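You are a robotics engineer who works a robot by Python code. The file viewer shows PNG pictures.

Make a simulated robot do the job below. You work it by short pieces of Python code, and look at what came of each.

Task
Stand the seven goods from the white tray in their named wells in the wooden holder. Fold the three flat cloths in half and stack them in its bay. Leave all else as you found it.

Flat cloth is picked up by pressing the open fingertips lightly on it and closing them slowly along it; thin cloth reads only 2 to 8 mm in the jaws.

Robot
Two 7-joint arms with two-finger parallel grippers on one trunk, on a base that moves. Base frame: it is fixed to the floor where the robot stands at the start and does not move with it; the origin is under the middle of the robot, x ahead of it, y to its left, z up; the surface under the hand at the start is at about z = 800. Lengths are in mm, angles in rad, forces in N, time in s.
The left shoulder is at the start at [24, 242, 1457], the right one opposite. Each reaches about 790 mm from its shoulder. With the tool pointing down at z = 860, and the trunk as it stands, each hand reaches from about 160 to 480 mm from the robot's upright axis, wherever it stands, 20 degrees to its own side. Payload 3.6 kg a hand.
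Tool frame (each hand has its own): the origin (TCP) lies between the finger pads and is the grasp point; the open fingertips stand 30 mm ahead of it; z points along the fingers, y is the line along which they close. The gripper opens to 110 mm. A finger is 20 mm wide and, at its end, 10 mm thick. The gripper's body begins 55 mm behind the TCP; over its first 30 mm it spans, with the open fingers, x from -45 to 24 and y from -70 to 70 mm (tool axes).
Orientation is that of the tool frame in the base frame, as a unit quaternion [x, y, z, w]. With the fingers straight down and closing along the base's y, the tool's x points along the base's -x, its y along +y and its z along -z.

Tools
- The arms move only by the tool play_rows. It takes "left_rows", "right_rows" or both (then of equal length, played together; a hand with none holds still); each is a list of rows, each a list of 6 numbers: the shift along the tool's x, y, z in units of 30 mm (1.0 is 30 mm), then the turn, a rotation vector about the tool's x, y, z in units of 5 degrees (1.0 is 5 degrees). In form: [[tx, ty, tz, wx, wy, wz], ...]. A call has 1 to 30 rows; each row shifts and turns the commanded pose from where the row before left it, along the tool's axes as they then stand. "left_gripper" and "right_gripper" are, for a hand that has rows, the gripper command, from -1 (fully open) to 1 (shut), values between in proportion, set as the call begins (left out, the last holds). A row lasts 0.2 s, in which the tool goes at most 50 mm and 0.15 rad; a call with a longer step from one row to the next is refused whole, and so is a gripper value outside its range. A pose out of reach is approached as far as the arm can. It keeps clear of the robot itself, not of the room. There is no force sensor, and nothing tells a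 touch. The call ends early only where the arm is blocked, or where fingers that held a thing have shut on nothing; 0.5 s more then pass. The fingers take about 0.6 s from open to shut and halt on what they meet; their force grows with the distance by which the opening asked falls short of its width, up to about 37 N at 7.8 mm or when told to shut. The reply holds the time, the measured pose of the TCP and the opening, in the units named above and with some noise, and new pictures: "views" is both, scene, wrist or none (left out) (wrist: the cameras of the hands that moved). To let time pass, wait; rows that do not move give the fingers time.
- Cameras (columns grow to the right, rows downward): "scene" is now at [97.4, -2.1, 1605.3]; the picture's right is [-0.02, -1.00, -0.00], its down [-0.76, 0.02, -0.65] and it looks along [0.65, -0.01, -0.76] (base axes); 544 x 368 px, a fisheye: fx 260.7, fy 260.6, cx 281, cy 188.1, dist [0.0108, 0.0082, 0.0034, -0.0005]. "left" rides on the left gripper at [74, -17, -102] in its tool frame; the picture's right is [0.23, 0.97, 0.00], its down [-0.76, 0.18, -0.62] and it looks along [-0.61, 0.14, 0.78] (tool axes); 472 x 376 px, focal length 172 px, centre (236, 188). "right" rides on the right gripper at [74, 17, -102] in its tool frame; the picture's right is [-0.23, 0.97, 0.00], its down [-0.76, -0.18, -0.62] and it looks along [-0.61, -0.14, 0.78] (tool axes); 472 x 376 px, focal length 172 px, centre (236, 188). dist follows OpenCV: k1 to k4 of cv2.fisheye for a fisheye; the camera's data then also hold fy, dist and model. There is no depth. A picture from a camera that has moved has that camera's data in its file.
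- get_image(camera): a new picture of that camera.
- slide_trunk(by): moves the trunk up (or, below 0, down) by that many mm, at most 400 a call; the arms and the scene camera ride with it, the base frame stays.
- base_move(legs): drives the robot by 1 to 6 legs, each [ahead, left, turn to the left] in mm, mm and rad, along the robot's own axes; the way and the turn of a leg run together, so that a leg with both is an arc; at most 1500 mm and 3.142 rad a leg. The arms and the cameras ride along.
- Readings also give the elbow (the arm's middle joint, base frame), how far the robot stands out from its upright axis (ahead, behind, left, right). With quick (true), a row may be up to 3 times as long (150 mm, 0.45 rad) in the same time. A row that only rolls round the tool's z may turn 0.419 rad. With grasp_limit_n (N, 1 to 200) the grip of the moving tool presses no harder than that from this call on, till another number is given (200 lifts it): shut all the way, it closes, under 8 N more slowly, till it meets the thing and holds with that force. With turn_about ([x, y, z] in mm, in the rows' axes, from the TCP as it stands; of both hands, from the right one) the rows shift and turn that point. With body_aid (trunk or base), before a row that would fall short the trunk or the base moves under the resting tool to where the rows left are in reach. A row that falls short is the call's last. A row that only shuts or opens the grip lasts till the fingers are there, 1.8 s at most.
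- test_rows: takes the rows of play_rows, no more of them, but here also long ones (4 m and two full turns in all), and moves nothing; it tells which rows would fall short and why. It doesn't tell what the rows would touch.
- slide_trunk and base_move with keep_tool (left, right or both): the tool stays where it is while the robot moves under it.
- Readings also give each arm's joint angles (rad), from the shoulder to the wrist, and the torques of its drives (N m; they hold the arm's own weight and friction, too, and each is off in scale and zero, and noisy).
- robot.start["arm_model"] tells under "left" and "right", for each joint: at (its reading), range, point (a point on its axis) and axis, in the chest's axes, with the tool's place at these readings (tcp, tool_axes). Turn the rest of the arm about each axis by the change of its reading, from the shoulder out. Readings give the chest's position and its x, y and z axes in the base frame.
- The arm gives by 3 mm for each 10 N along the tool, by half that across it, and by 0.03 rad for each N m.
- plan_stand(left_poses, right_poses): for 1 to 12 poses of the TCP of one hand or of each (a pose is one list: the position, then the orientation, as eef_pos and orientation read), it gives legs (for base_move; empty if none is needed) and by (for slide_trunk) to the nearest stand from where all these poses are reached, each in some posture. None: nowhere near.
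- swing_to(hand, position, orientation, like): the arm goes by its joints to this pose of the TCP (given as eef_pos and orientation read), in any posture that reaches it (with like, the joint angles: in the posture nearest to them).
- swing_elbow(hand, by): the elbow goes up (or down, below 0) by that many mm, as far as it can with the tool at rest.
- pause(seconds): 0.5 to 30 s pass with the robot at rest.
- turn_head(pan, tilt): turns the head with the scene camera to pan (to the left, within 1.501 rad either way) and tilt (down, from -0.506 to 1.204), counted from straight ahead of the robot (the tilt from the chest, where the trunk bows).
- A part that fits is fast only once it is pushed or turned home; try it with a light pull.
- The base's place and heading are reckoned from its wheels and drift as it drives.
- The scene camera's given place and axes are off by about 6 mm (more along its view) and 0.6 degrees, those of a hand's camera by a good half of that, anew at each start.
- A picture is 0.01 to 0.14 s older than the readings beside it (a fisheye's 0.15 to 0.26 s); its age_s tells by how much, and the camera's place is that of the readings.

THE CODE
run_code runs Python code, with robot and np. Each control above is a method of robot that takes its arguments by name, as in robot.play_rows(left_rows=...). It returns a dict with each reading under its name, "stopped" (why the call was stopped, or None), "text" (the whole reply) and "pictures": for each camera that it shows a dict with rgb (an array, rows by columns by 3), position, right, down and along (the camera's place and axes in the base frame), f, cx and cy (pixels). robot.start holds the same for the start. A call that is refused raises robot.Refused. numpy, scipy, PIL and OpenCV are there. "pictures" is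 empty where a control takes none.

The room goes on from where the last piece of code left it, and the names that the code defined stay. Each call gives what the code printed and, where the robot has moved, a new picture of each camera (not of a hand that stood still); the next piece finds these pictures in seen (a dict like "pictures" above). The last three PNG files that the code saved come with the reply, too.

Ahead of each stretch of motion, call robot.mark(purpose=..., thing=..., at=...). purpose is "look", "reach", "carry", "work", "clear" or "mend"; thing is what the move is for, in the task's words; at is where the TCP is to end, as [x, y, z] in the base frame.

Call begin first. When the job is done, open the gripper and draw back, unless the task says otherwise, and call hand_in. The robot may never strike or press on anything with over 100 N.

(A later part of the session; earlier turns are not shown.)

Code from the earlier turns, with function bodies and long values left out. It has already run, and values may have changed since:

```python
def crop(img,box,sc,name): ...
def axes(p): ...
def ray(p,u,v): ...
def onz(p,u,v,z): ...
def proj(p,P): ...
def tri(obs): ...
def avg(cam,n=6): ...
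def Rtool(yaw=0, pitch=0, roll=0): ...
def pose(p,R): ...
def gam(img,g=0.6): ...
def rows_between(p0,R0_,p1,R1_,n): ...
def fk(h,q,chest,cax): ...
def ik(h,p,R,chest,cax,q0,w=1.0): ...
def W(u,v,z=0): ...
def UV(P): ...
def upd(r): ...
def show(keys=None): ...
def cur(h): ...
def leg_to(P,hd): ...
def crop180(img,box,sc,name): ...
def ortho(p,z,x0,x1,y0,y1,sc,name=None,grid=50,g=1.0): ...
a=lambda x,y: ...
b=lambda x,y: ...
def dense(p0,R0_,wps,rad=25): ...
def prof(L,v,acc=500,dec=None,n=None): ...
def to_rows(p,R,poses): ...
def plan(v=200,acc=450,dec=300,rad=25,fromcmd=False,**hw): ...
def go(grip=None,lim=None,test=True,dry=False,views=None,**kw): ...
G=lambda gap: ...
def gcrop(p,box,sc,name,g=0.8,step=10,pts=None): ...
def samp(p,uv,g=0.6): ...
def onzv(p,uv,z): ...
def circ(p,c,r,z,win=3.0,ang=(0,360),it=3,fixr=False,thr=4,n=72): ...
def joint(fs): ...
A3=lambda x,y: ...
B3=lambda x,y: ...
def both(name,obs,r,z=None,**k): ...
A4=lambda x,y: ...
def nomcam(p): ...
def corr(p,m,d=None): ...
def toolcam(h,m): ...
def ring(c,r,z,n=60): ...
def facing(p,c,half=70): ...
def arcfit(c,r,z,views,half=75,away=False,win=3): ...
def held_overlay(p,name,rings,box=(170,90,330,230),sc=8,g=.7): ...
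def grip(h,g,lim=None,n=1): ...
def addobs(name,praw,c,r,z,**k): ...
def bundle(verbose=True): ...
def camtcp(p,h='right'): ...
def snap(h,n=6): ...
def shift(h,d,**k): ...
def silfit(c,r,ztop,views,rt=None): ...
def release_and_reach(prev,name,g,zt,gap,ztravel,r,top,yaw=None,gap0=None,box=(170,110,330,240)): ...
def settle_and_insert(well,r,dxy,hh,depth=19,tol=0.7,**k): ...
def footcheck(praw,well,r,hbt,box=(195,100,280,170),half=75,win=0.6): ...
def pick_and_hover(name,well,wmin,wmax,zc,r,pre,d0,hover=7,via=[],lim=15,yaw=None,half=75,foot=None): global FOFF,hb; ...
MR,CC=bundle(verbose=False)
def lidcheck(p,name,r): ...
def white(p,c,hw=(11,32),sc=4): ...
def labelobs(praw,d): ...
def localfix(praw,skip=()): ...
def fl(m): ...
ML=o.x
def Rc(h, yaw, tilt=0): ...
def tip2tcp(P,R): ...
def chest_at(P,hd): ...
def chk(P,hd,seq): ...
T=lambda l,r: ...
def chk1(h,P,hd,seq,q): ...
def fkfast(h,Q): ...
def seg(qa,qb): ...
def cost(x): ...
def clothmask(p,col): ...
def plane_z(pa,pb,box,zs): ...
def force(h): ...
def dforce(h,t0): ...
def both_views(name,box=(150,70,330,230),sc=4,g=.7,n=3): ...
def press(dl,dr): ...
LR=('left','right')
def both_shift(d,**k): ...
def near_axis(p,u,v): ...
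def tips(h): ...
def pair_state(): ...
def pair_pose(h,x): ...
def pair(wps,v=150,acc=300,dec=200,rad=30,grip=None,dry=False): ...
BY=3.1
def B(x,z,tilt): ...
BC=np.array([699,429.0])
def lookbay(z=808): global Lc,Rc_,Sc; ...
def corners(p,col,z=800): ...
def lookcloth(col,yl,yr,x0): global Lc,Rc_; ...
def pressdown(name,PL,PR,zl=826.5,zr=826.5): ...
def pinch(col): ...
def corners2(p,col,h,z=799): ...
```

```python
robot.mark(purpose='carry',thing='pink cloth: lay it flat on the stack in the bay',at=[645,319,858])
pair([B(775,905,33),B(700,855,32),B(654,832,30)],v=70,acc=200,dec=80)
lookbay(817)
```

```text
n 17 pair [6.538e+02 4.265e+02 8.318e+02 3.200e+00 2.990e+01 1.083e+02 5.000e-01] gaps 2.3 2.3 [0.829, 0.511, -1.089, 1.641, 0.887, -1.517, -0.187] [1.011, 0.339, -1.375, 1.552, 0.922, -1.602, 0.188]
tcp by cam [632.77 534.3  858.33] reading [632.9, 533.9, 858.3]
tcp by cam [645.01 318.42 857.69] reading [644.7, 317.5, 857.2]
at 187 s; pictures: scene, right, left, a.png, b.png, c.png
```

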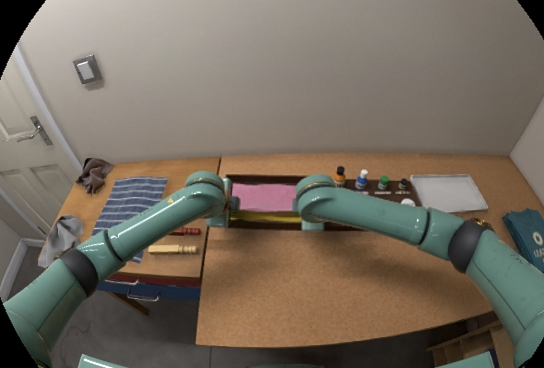

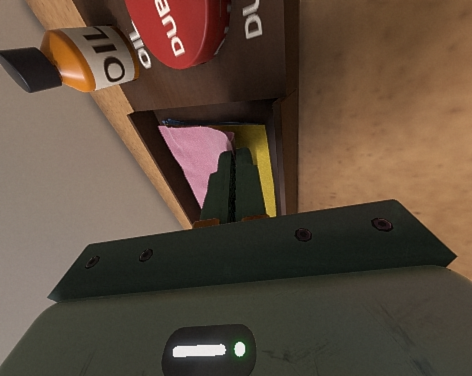

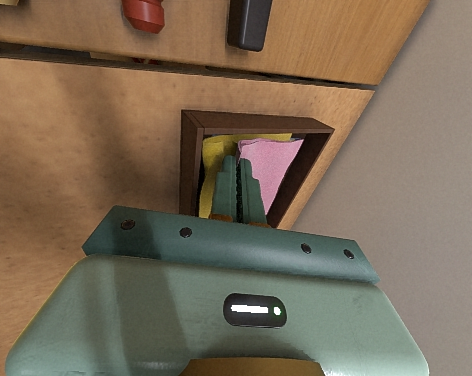

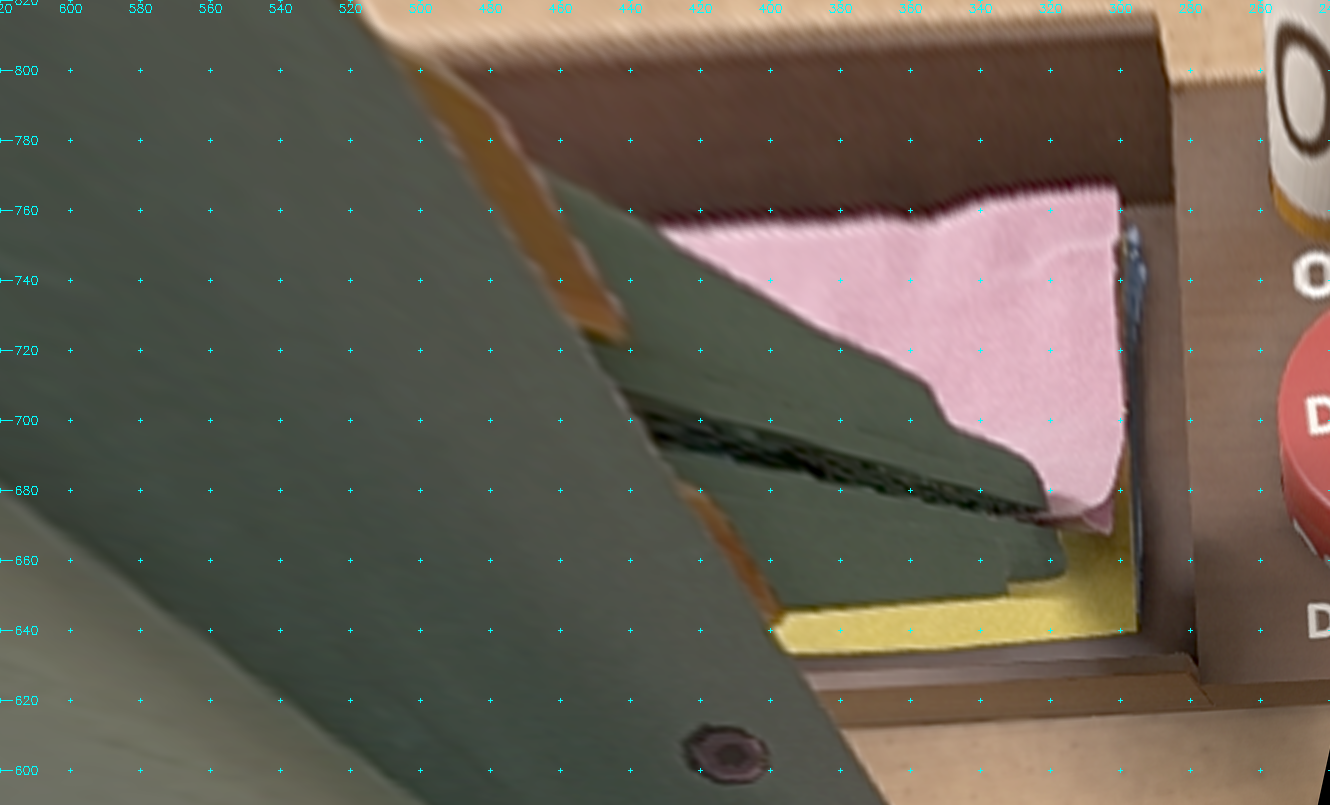

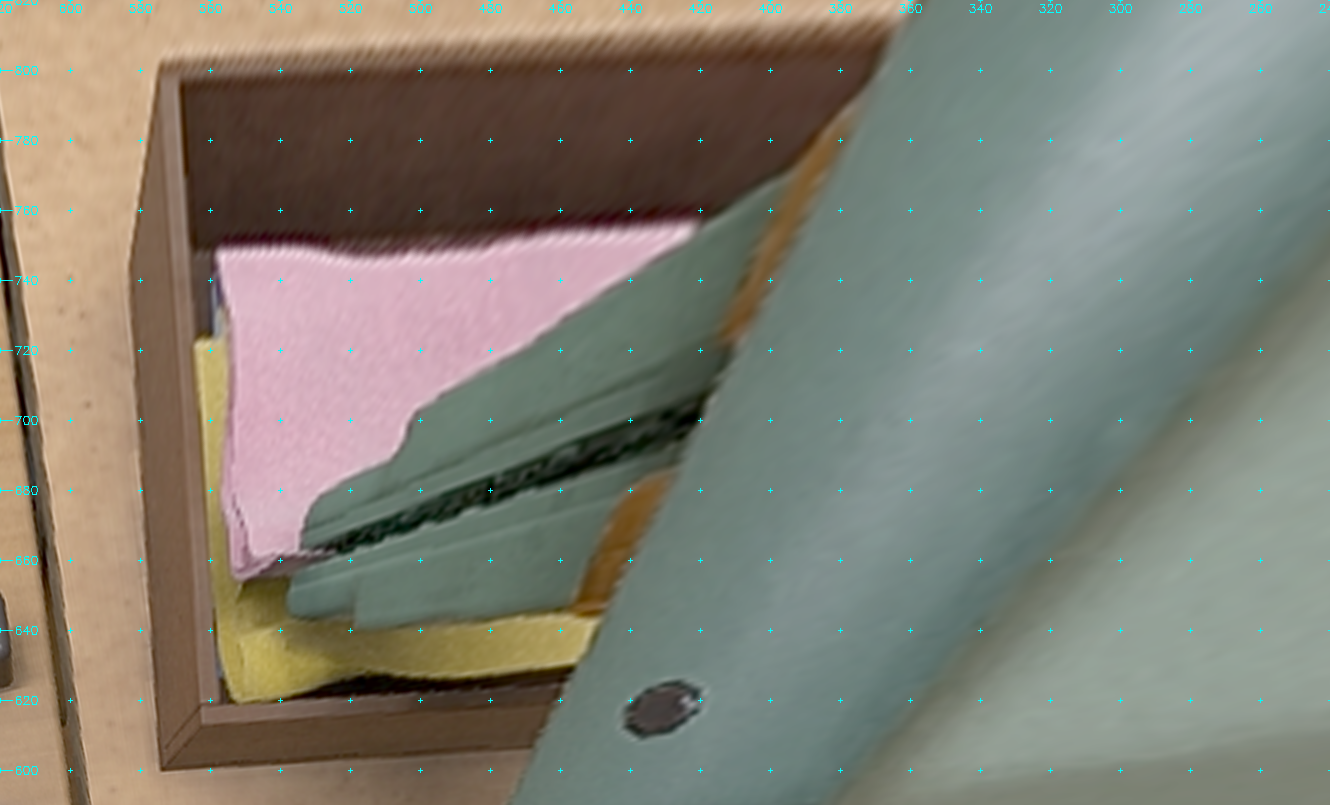

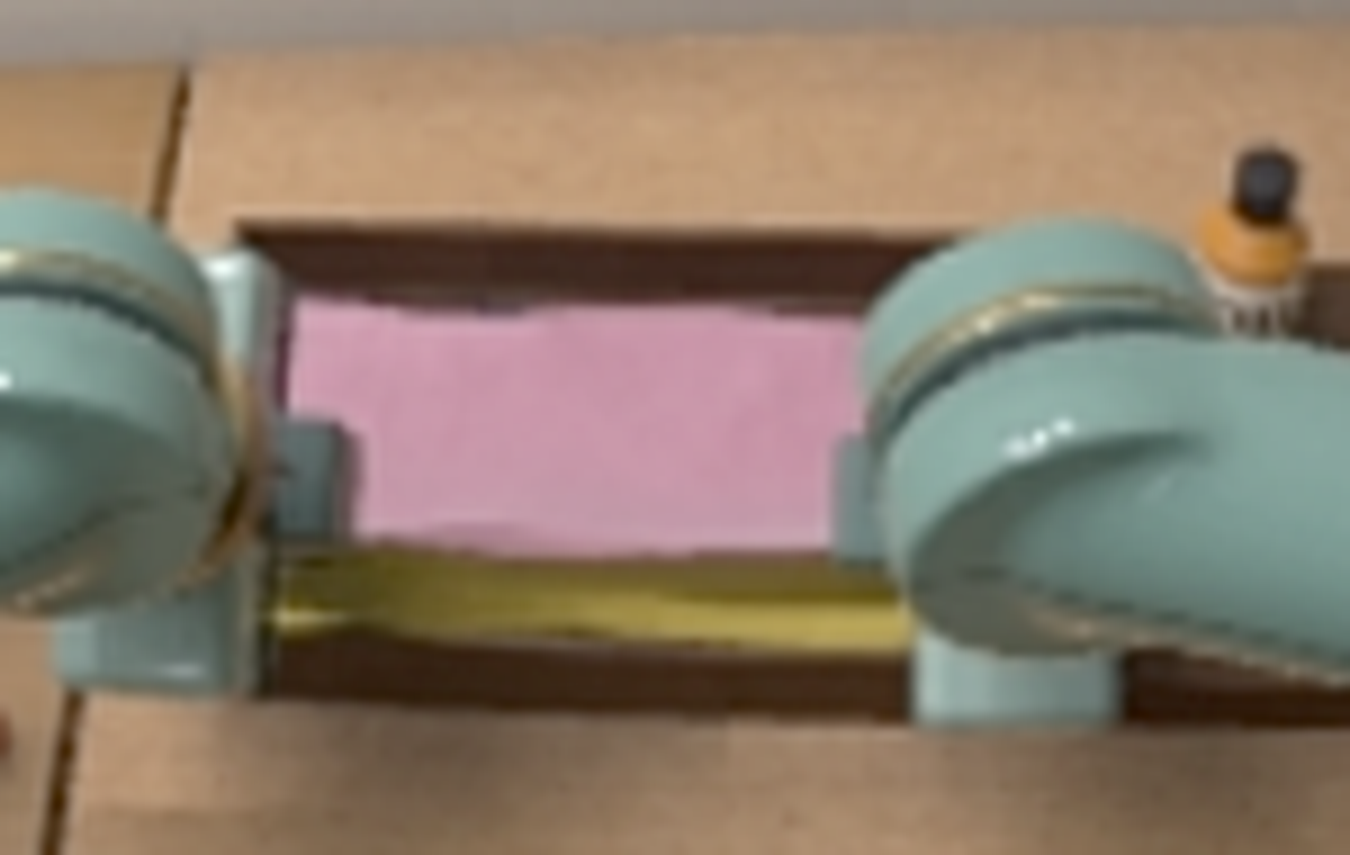

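```python
robot.mark(purpose='clear',thing='pink cloth: let go and draw back',at=[606,316,936])
grip(LR,G(18),200)
pair([B(638,860,30),B(610,910,20)],v=120,acc=200,dec=200)
lookbay(815)
```

```text
gap 18.2 18.2 t 187.7
n 7 pair [6.096e+02 4.240e+02 9.104e+02 3.400e+00 2.030e+01 1.087e+02 3.000e-01] gaps 18.2 18.2 [0.935, 0.562, -1.018, 1.862, 1.356, -1.977, 0.044] [1.114, 0.375, -1.269, 1.763, 1.4, -2.0, 0.365]
tcp by cam [592.81 532.45 938.99] reading [592.9, 531.9, 938.8]
tcp by cam [606.35 315.96 938.64] reading [605.9, 314.9, 938.3]
at 190 s; pictures: scene, right, left, a.png, b.png, c.png
```

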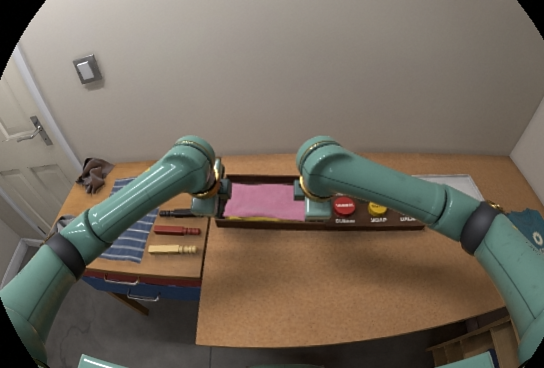

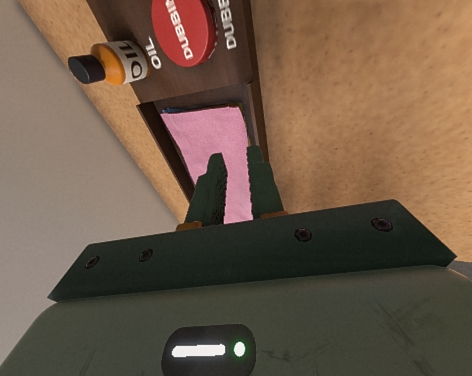

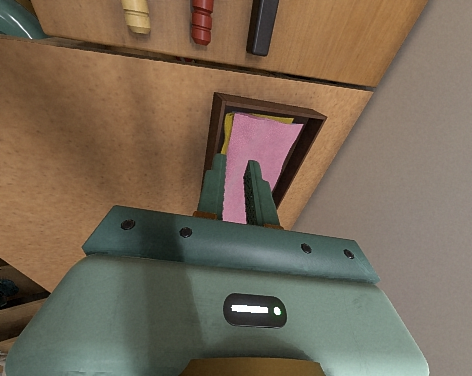

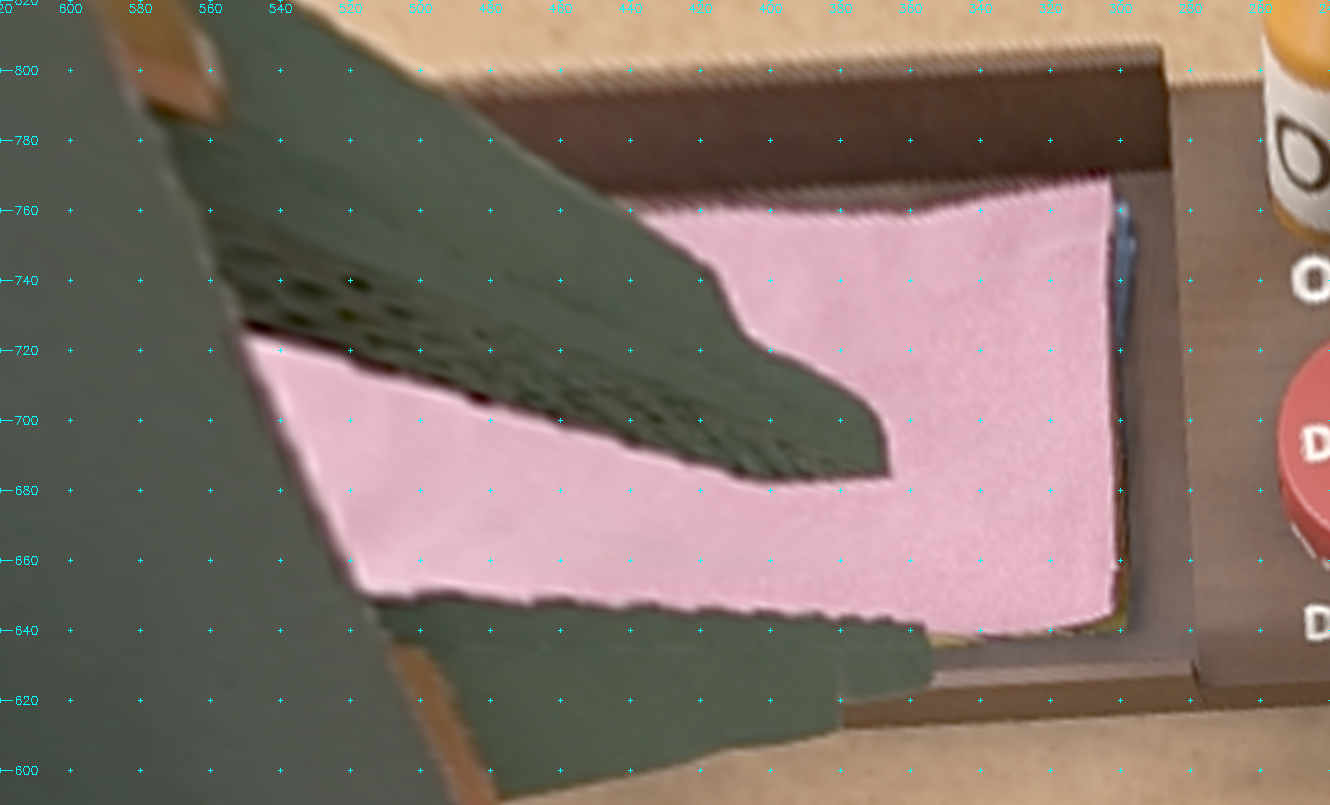

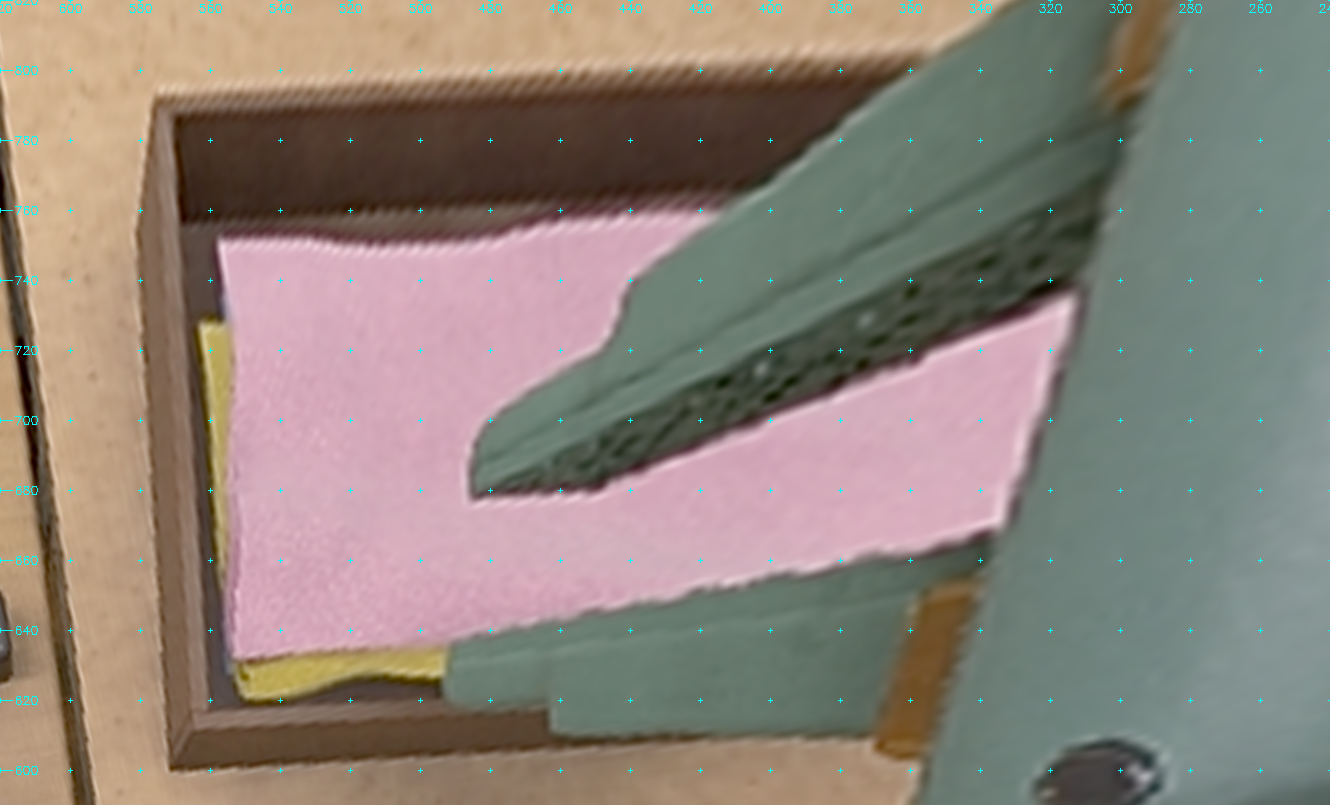

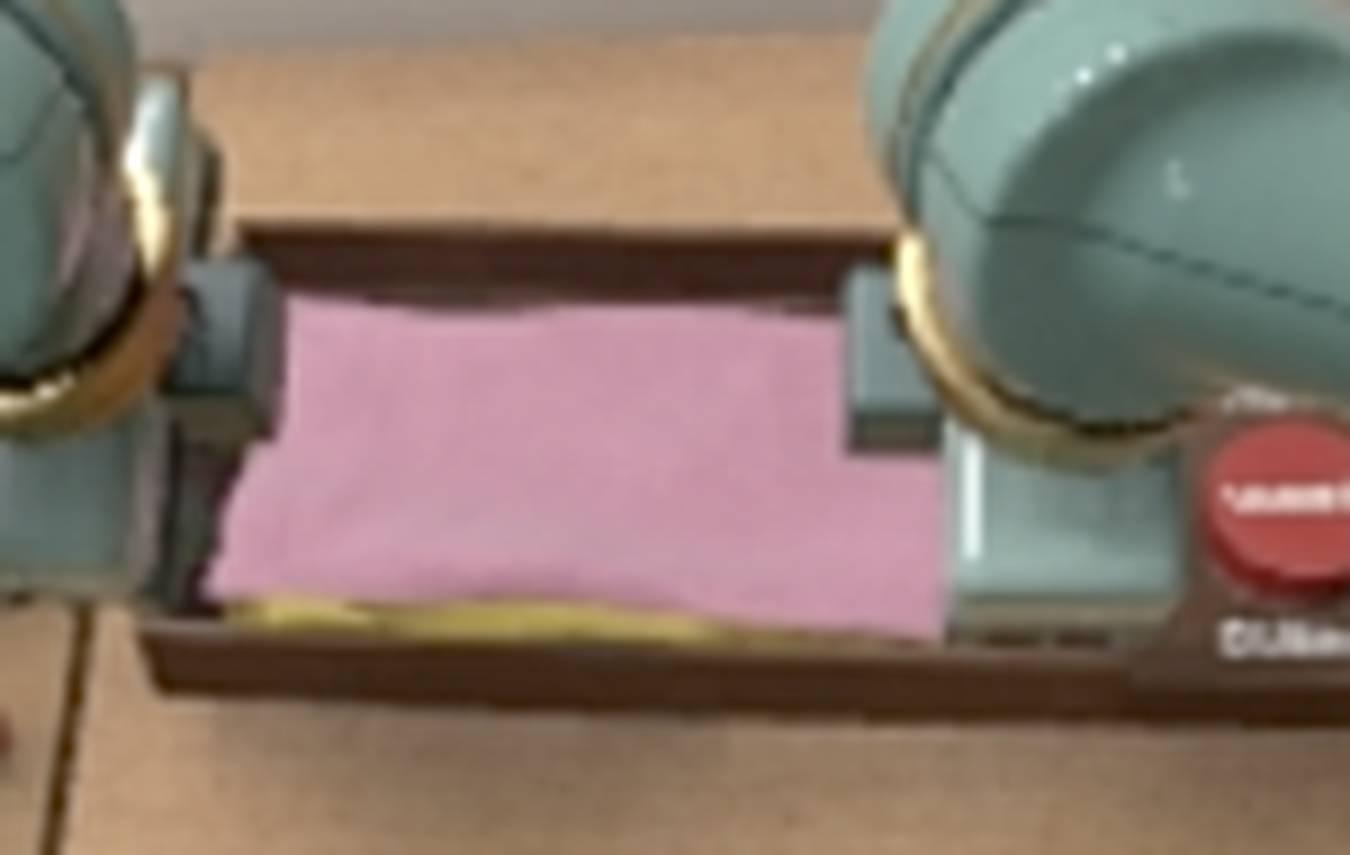

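```python
robot.mark(purpose='clear',thing='hands clear of the holder',at=[498,260,960])
pair([[490,390,930,BY,0,130]],v=150,acc=250,dec=200,grip=-1)
Lc=snap('left',5);Rc_=snap('right',5);Sc=avg('scene',6)
crop(gam(Sc['rgb'],.7),(200,145,500,250),5,'c.png')
ortho(corr(Rc_,MR),815,590,820,0,620,2.4,'a.png',grid=20,g=.6)
ortho(corr(Lc,ML),815,590,820,240,620,3.5,'b.png',grid=20,g=.6)
```

```text
n 8 pair [ 4.900e+02  3.895e+02  9.291e+02  2.800e+00 -2.000e-01  1.301e+02
  7.000e-01] gaps 109.8 109.8 [1.086, 0.663, -1.183, 2.072, 1.96, -2.227, 0.452] [1.194, 0.583, -1.34, 2.08, 1.927, -2.133, 0.635]
tcp by cam [483.53 519.78 959.85] reading [483.8, 519.4, 959.8]
tcp by cam [496.46 260.6  958.25] reading [496.0, 259.6, 958.4]
at 192 s; pictures: scene, right, left, c.png, a.png, b.png
```

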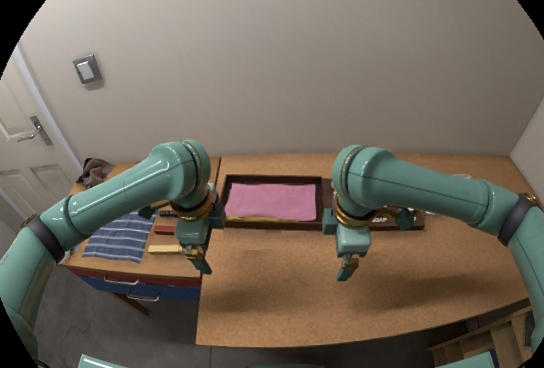

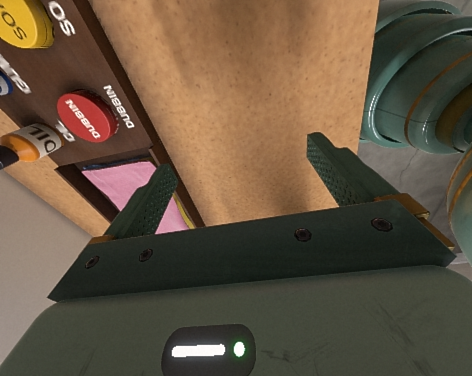

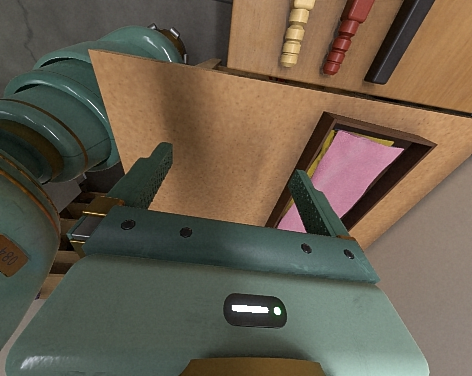

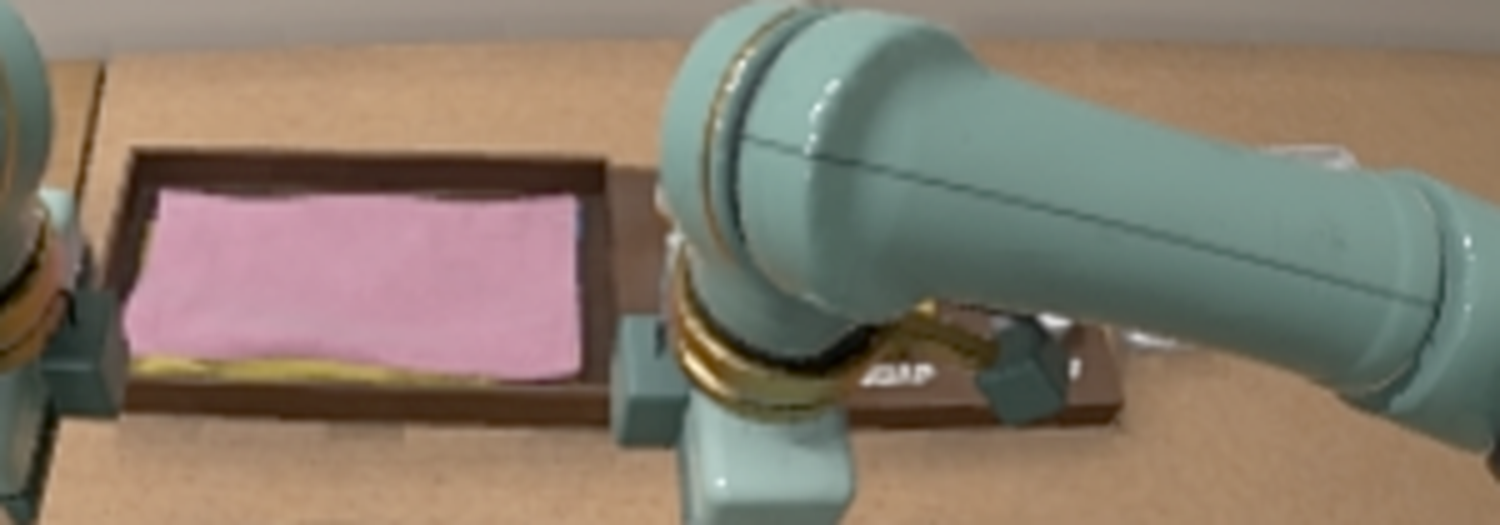

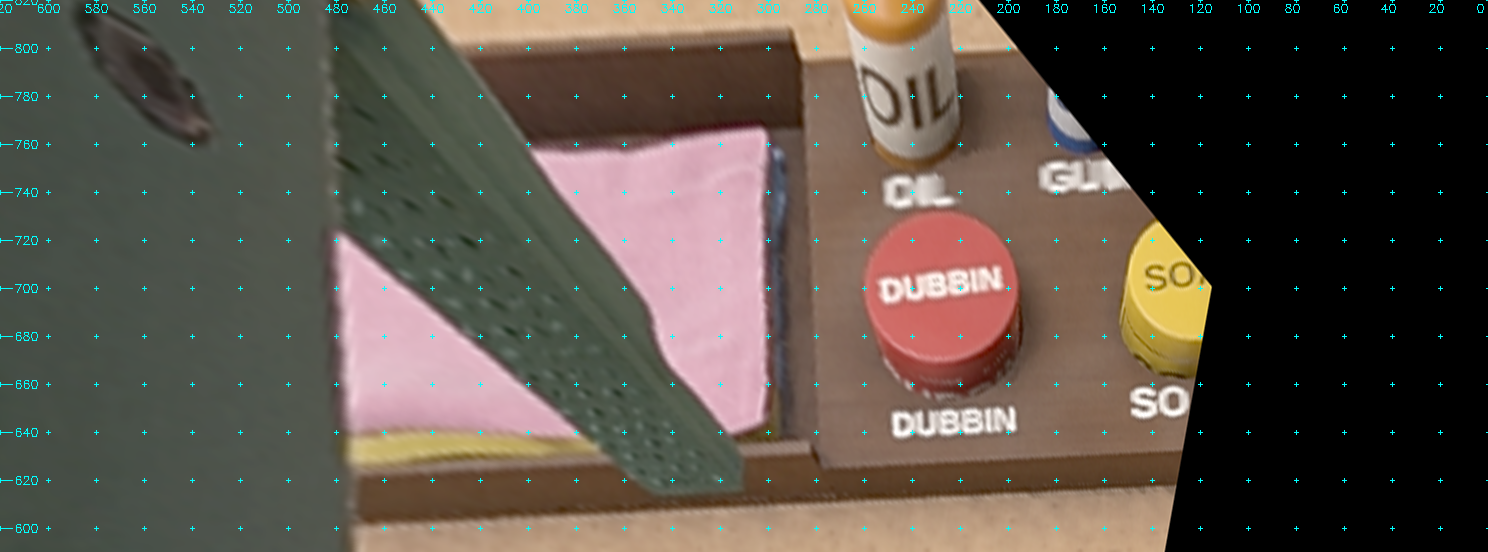

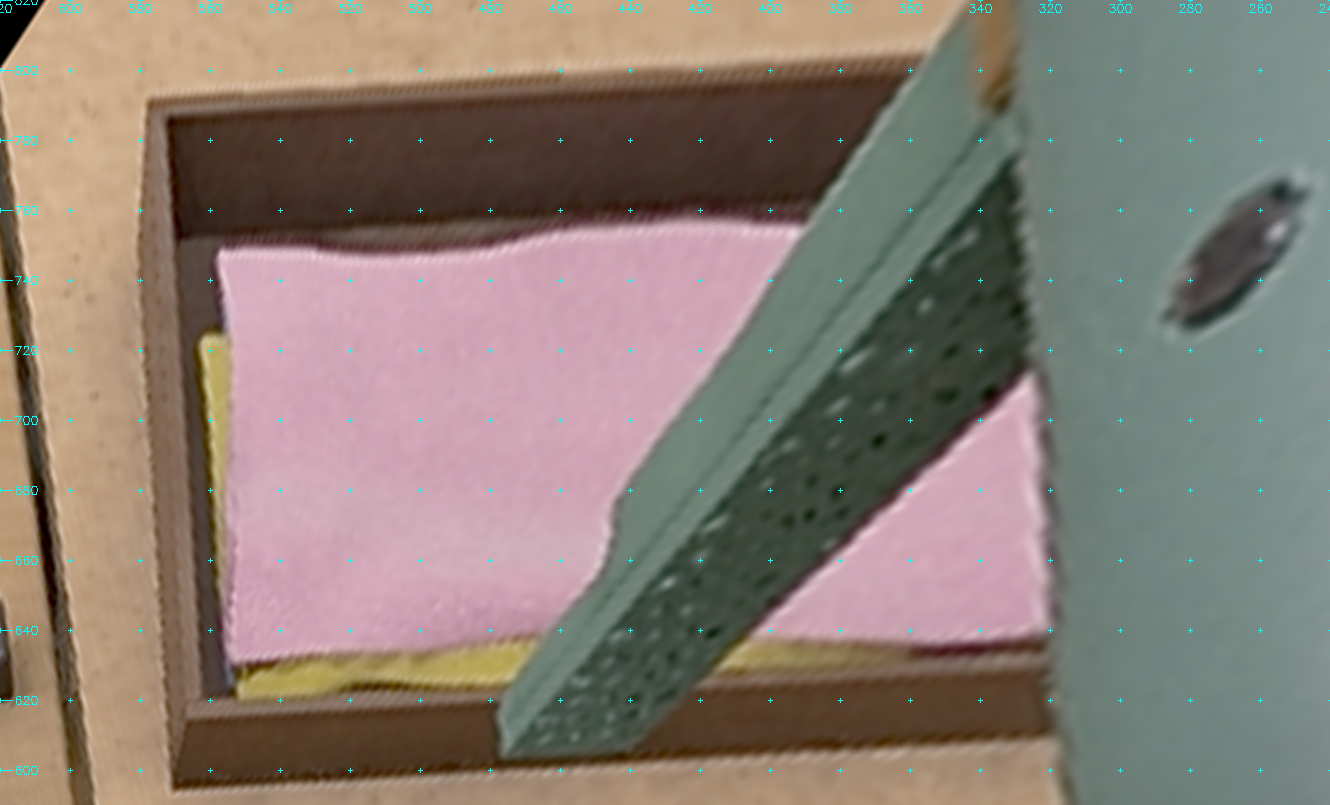

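Request:
hand_in()

```text
Handed in.
```

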